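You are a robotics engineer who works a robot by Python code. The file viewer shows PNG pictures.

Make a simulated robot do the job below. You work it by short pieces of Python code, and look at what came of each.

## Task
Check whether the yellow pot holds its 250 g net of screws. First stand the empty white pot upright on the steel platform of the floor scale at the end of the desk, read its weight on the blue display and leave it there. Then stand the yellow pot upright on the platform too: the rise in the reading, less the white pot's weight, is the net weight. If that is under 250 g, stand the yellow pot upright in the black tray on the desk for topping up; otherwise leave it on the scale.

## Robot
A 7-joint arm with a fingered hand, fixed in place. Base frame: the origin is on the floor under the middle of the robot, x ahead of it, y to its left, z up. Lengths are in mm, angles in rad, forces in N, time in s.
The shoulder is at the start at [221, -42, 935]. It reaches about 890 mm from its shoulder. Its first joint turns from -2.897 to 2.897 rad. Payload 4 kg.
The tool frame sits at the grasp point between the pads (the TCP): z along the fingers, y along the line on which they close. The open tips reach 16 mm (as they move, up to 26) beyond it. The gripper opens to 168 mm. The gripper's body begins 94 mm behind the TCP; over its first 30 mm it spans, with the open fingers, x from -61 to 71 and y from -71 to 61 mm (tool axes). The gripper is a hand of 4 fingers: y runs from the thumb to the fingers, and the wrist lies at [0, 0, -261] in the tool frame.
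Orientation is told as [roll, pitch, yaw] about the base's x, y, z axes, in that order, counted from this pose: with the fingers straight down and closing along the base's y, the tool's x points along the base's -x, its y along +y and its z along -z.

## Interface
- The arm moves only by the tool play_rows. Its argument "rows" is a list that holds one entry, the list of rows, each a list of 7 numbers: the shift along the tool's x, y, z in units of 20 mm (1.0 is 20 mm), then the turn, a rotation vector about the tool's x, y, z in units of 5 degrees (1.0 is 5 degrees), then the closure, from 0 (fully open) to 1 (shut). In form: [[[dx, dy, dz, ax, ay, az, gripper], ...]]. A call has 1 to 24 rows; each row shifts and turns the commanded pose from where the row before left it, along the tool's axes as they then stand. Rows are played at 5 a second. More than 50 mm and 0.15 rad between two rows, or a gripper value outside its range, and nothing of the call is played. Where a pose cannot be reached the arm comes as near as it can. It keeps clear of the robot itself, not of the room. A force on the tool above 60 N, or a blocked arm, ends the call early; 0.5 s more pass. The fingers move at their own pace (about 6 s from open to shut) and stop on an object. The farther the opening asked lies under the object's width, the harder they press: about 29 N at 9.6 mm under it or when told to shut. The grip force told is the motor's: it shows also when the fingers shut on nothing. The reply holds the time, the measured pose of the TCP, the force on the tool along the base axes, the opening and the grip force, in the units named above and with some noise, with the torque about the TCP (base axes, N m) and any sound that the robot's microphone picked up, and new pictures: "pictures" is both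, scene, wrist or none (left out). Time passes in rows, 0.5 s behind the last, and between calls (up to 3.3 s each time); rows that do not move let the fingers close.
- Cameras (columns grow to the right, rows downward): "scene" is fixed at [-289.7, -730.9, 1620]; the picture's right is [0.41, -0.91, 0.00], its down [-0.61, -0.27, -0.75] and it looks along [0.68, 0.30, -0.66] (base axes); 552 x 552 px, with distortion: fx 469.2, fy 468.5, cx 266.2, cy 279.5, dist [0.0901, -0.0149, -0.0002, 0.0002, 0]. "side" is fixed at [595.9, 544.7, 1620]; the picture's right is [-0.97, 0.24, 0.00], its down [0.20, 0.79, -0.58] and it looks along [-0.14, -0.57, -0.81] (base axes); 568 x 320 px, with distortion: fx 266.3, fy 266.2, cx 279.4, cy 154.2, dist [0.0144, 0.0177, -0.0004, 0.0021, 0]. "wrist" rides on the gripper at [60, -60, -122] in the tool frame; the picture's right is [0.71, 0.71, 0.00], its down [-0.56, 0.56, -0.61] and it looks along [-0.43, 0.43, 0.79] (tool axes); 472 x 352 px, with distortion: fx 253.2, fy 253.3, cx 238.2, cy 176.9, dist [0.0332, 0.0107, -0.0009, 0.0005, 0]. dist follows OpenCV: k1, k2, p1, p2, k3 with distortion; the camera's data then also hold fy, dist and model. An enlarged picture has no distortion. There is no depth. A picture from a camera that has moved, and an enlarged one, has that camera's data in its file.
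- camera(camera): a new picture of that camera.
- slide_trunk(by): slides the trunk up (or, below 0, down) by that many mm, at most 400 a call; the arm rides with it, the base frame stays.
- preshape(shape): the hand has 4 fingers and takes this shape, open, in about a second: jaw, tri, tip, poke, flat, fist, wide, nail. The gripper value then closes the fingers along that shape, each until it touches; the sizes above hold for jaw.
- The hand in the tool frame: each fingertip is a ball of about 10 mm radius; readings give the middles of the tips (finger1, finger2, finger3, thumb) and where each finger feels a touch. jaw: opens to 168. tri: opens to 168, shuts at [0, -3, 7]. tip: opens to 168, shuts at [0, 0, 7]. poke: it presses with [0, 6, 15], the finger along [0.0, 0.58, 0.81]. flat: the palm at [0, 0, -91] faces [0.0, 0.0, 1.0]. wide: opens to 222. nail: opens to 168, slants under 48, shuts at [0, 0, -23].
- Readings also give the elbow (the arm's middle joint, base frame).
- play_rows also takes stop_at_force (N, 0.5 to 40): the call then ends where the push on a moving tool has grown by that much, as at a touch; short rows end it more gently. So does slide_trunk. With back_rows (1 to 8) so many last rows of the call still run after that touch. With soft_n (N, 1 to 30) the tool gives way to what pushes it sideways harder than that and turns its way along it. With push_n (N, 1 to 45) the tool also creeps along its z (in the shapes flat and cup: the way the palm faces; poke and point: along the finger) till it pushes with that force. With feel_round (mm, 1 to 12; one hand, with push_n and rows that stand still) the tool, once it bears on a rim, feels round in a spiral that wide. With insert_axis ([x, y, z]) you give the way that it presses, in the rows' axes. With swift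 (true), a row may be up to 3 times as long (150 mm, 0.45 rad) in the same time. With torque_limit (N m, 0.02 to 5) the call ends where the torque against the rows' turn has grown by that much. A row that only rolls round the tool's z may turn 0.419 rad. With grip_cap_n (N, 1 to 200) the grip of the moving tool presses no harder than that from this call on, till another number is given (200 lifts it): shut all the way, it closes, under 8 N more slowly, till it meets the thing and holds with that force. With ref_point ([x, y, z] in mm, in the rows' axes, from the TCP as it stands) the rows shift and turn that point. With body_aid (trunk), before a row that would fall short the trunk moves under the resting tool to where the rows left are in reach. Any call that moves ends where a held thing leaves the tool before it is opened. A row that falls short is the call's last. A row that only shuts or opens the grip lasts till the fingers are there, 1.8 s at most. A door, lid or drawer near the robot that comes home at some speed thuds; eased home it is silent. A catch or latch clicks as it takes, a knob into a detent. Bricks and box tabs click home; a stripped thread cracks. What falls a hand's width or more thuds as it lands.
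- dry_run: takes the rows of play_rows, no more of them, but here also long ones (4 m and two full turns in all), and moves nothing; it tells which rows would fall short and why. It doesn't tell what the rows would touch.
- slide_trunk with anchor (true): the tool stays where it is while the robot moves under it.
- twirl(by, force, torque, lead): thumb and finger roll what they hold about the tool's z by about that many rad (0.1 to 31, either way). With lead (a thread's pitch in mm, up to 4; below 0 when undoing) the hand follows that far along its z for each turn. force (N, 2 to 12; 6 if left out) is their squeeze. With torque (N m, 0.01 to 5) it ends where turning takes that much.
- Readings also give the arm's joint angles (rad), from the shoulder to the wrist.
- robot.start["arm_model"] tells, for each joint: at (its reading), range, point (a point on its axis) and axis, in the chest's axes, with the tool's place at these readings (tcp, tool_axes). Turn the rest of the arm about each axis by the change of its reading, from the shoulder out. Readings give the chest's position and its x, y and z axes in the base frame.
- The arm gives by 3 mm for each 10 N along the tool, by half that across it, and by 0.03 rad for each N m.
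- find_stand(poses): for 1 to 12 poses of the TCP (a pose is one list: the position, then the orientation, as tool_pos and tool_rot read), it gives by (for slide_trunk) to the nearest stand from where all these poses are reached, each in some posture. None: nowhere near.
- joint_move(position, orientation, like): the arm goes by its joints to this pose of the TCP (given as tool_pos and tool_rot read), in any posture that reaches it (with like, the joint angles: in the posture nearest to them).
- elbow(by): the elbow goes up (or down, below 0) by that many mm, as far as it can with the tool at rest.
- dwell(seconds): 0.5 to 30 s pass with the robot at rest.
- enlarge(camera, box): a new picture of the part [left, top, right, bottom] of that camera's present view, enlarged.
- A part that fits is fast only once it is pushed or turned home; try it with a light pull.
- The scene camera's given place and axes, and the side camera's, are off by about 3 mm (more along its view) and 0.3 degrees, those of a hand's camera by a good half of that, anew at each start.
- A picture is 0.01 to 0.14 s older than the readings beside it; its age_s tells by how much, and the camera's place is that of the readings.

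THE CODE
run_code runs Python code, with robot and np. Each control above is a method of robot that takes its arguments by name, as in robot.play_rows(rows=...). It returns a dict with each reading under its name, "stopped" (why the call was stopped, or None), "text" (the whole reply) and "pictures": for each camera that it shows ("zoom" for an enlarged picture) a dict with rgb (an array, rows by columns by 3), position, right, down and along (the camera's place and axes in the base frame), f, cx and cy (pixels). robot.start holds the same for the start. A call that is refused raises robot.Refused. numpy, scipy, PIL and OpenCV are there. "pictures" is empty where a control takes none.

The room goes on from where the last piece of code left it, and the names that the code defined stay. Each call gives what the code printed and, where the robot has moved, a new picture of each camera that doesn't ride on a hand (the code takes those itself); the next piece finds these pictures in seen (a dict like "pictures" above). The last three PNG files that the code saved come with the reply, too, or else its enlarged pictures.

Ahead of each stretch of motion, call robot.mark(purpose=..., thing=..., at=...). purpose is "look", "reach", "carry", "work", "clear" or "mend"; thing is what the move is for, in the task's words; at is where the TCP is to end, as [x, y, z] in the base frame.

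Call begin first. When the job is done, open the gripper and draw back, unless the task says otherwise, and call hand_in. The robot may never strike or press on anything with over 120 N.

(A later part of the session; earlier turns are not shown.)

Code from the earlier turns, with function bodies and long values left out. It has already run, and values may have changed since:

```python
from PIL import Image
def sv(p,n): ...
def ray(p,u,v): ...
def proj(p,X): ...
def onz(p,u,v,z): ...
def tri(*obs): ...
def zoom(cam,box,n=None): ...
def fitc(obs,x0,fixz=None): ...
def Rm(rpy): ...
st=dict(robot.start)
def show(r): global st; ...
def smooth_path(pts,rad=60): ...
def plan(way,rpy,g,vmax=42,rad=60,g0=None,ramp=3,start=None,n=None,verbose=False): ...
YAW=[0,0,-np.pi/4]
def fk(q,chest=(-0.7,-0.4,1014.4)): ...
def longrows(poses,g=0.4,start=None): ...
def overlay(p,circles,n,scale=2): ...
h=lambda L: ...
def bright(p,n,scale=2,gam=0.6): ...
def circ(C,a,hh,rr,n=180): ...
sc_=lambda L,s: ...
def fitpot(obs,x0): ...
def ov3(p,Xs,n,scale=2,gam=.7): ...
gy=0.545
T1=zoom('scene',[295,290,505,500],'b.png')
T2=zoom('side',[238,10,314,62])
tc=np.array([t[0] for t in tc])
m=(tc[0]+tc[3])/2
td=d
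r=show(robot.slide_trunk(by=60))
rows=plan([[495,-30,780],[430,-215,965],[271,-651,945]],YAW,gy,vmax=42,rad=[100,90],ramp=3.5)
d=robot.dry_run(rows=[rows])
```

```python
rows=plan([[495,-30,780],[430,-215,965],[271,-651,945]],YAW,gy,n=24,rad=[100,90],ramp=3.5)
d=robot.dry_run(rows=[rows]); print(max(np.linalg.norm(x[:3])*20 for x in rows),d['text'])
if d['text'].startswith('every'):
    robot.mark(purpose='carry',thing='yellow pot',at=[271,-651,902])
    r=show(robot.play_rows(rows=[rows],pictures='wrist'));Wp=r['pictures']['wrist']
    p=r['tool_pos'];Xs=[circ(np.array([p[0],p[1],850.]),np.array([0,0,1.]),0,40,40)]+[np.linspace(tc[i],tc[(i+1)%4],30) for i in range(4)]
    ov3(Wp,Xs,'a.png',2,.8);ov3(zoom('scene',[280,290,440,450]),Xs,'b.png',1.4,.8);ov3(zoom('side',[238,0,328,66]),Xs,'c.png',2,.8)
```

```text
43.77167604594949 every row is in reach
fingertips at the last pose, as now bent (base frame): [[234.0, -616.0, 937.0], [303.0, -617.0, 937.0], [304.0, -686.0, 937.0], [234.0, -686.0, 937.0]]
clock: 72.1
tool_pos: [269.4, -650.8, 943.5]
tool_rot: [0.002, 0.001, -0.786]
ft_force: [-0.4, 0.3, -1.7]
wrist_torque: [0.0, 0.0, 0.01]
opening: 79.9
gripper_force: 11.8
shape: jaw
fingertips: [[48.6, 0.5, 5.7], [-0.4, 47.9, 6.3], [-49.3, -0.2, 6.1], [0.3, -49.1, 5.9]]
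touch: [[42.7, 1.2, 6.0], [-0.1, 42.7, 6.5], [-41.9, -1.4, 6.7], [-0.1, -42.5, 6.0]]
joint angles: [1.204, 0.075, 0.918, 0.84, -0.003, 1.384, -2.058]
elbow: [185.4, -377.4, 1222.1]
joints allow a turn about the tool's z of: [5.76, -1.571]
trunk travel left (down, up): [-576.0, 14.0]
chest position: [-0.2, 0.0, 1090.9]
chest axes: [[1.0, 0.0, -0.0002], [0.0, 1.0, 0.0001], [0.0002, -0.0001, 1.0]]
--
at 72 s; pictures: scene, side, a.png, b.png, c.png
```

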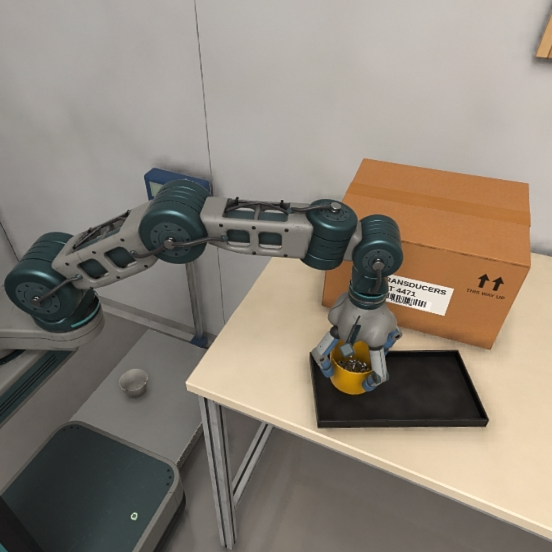

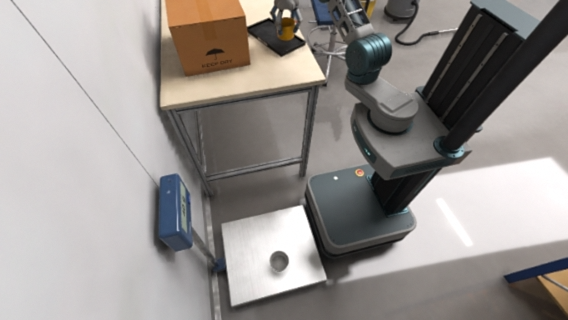

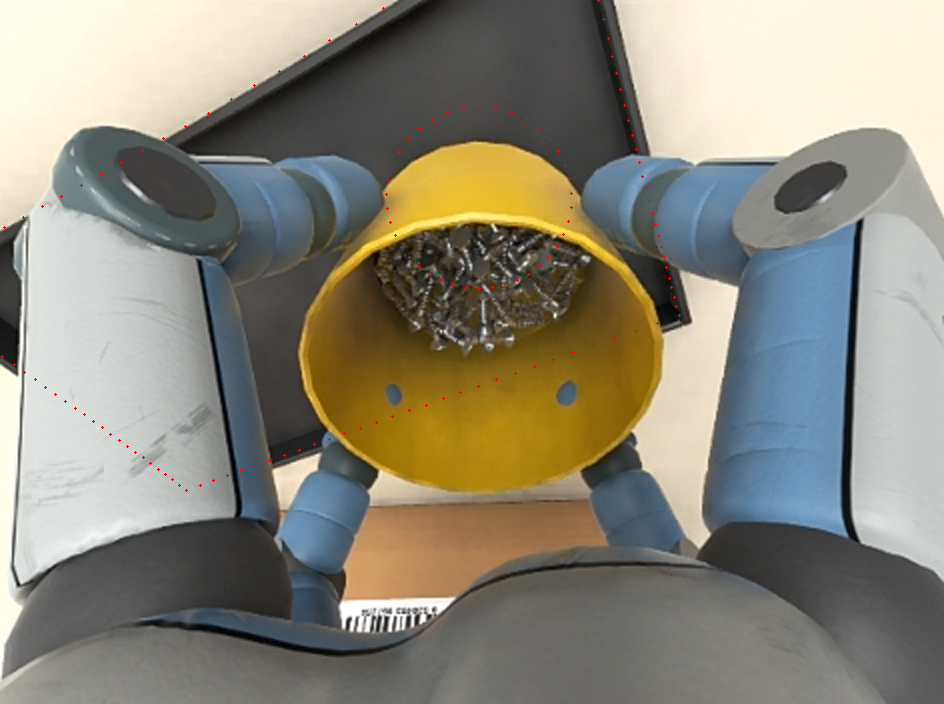

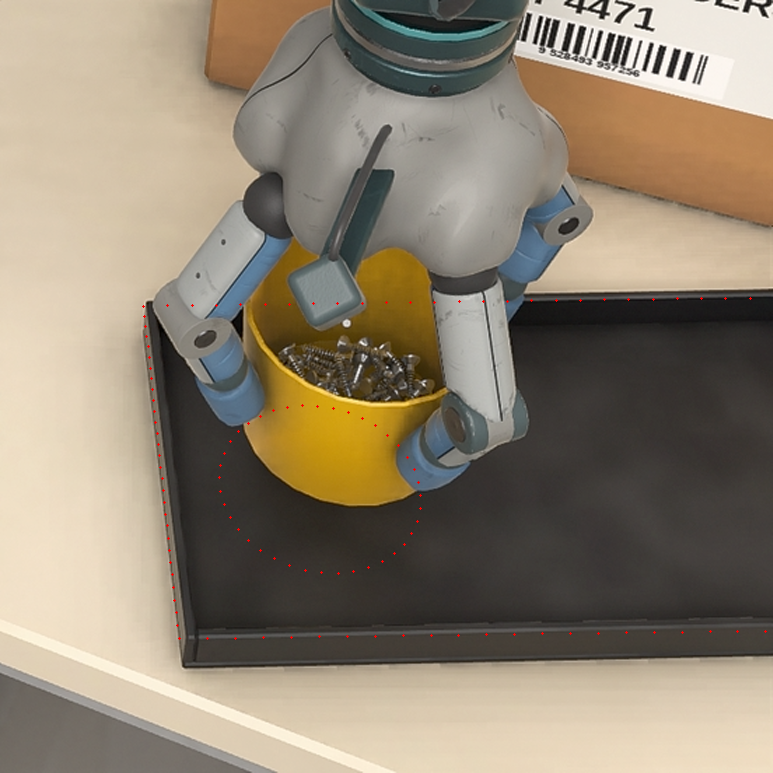

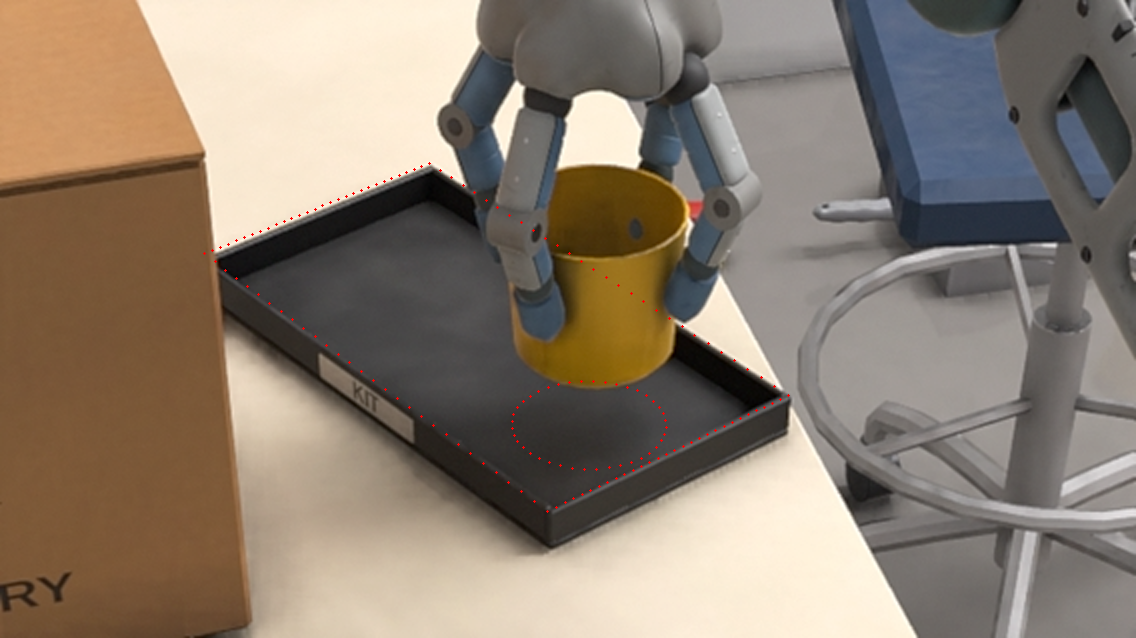

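```python
robot.mark(purpose='carry',thing='yellow pot',at=[273,-654,902])
Rt=Rm(st['tool_rot'])
rows=[[*map(float,Rt.T@np.array([0.5,-0.5,-5])/20),0,0,0,gy] for _ in range(6)]+[[0,0,d/20,0,0,0,gy] for d in [4,2.5]+[1.5]*10]
r=show(robot.play_rows(rows=[rows],stop_at_force=2.5,pictures='wrist'))
bright(r['pictures']['wrist'],'a.png',1.5,.8);bright(zoom('scene',[280,290,440,450]),'b.png',1.2,.7);bright(zoom('side',[238,0,328,66]),'c.png',1.6,.7)
```

```text
clock: 75.4
tool_pos: [270.9, -653.5, 902.0]
tool_rot: [0.0, 0.0, -0.789]
ft_force: [0.1, 0.8, -2.4]
wrist_torque: [0.0, -0.03, -0.01]
opening: 80.3
gripper_force: 11.1
shape: jaw
fingertips: [[48.6, 0.5, 5.7], [-0.4, 47.9, 6.3], [-49.3, -0.2, 6.1], [0.3, -49.1, 5.9]]
touch: [[42.7, 0.4, 6.2], [0.1, 41.7, 6.3], [-42.7, -1.6, 5.9], [-0.3, -42.1, 5.8]]
joint angles: [1.197, 0.08, 0.97, 0.888, -0.002, 1.283, -2.058]
elbow: [189.8, -379.0, 1208.2]
joints allow a turn about the tool's z of: [5.76, -1.047]
trunk travel left (down, up): [-575.0, 15.0]
chest position: [-0.4, -0.1, 1090.9]
chest axes: [[1.0, 0.0, 0.0], [0.0, 1.0, 0.0002], [0.0, -0.0002, 1.0]]
stopped in row 14: the force on the tool changed by as much as was asked; the commanded pose now lies on the row's line, as far along as the tool got
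--
at 75 s; pictures: scene, side, a.png, b.png, c.png
```

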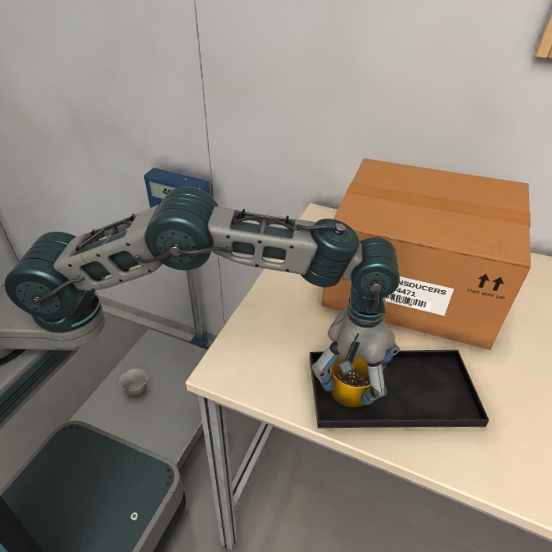

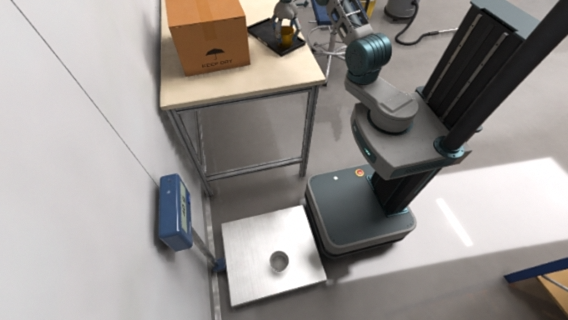

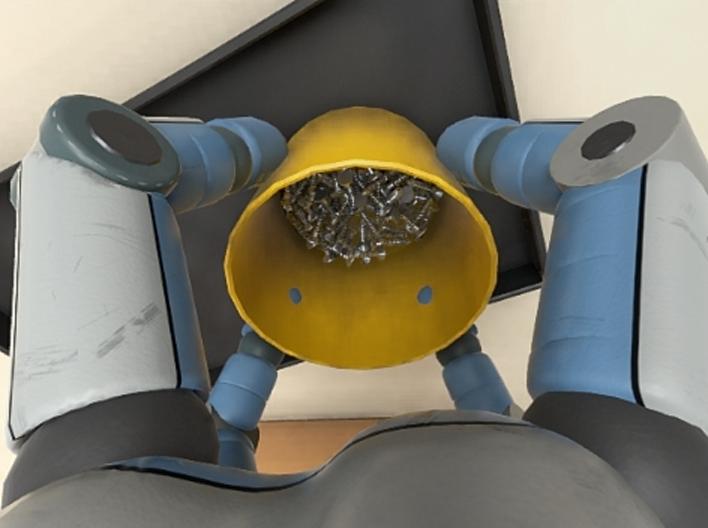

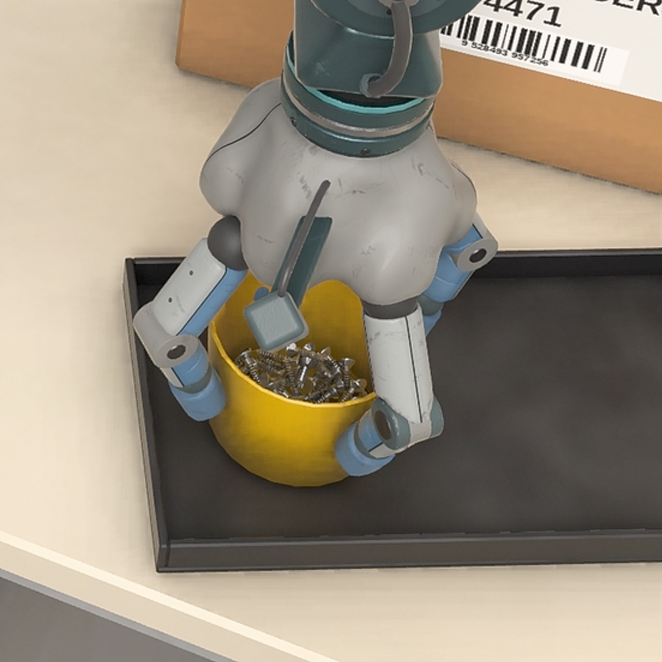

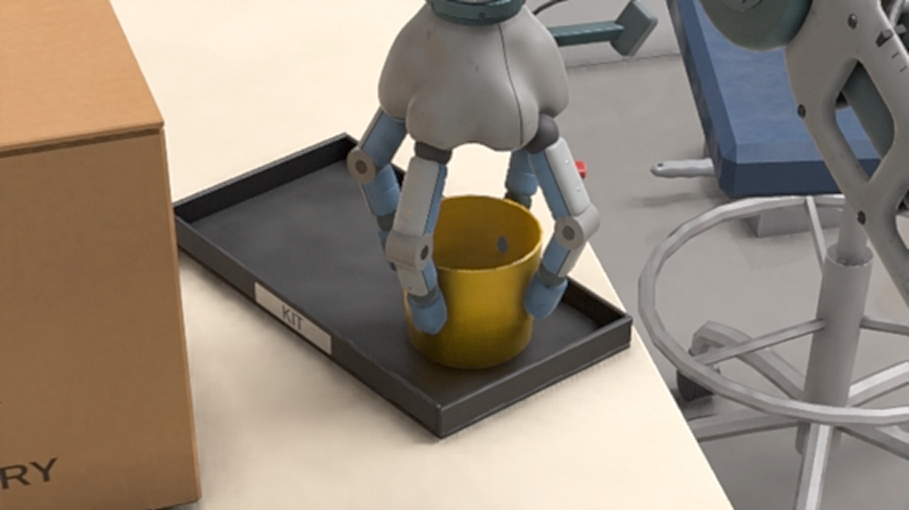

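```python
p=st['tool_pos']
rows=[[0,0,0.5/20,0,0,0,gy]]+[[0,0,0,0,0,0,g] for g in (0.51,0.48,0.27)]
rows+=plan([[p[0],p[1],990],[290,-450,1070]],YAW,0.0,g0=0.25,vmax=36,rad=35)
d=robot.dry_run(rows=[rows]);print(len(rows),d['text'])
if d['text'].startswith('every'):
    robot.mark(purpose='clear',thing='yellow pot',at=[290,-450,1070])
    r=show(robot.play_rows(rows=[rows],pictures='wrist'))
    a_=zoom('scene',[295,290,505,500]);b_=zoom('scene',[70,330,210,470])
    Image.fromarray(np.hstack([a_['rgb'],b_['rgb']]).astype(np.uint8)).save('a.png')
    a_=zoom('side',[238,0,328,66]);b_=zoom('side',[210,195,340,310])
    Image.fromarray(np.hstack([a_['rgb'],b_['rgb']]).astype(np.uint8)).save('b.png')
    bright(r['pictures']['wrist'],'c.png',1.5,.8)
```

```text
15 every row is in reach
fingertips at the last pose, as now bent (base frame): [[256.0, -416.0, 1064.0], [325.0, -417.0, 1064.0], [326.0, -486.0, 1064.0], [256.0, -486.0, 1064.0]]
clock: 79.7
tool_pos: [291.9, -450.2, 1070.0]
tool_rot: [0.0, -0.001, -0.789]
ft_force: [-0.5, 0.1, -0.3]
wrist_torque: [-0.02, 0.02, 0.01]
opening: 166.3
gripper_force: 0.0
shape: jaw
fingertips: [[94.1, 0.2, 5.8], [0.2, 93.7, 5.8], [-94.1, -0.8, 5.0], [0.8, -94.4, 6.3]]
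joint angles: [1.014, 0.12, 0.065, 1.702, 0.002, 1.374, -1.918]
elbow: [171.1, -190.1, 1352.5]
joints allow a turn about the tool's z of: [6.283, -1.222]
trunk travel left (down, up): [-575.0, 15.0]
chest position: [-0.3, -0.1, 1090.9]
chest axes: [[1.0, 0.0, -0.0001], [0.0, 1.0, 0.0002], [0.0001, -0.0002, 1.0]]
--
at 80 s; pictures: scene, side, a.png, b.png, c.png
```

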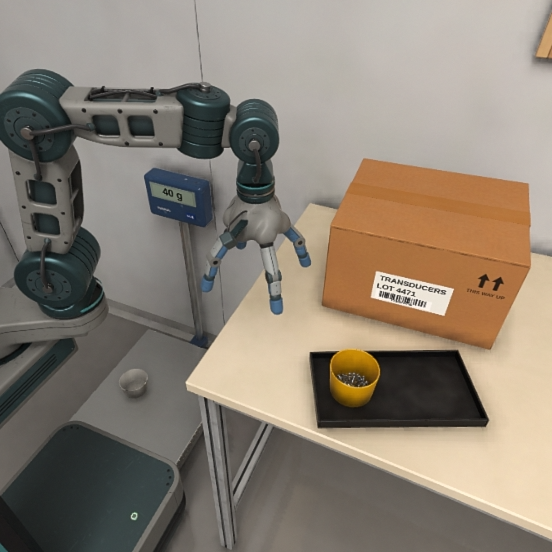

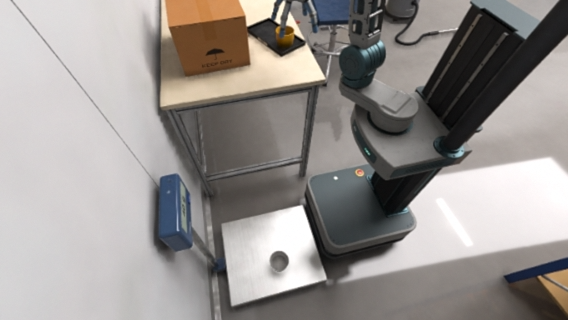

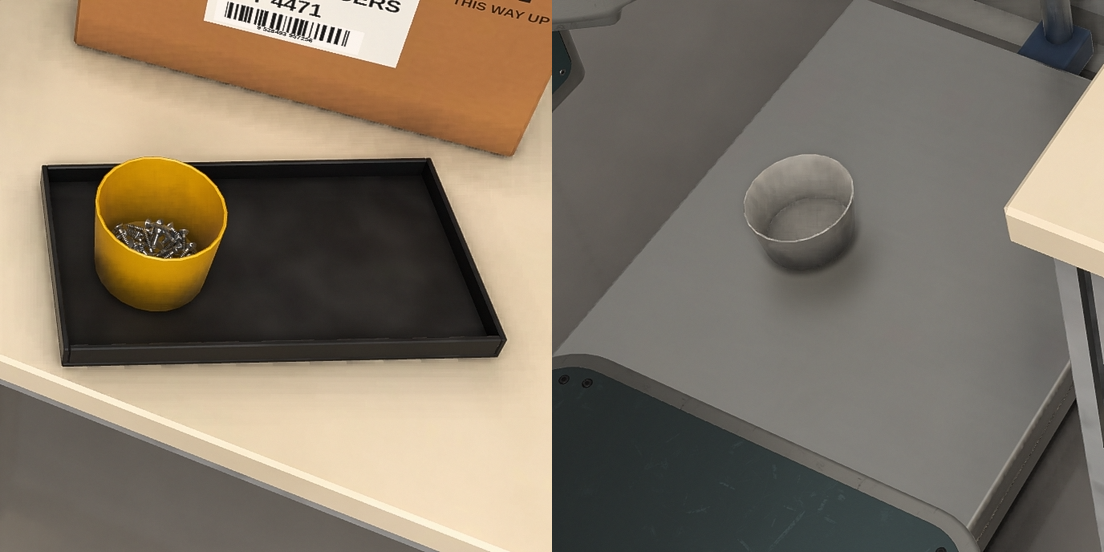

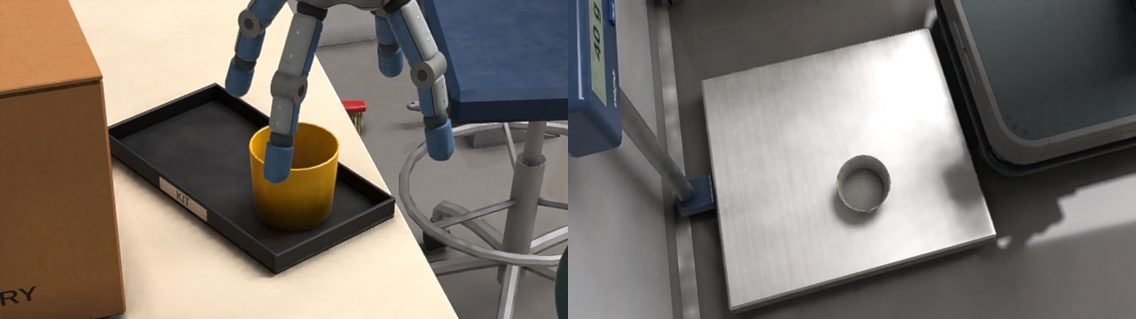

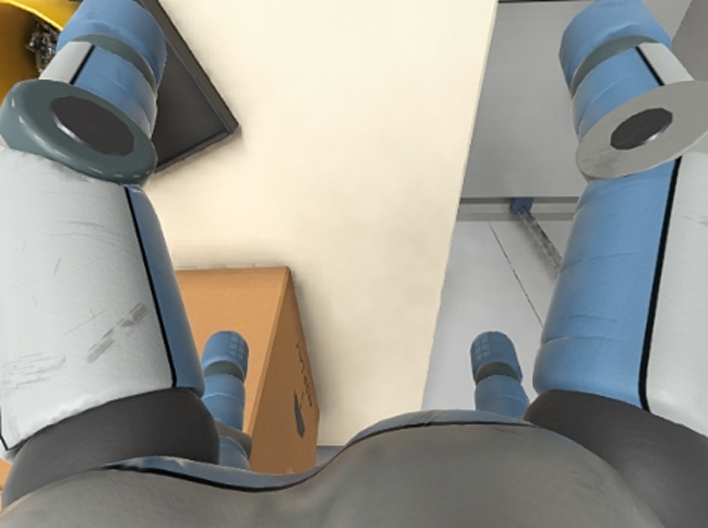

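Request:
hand_in()

```text
Handed in.
```

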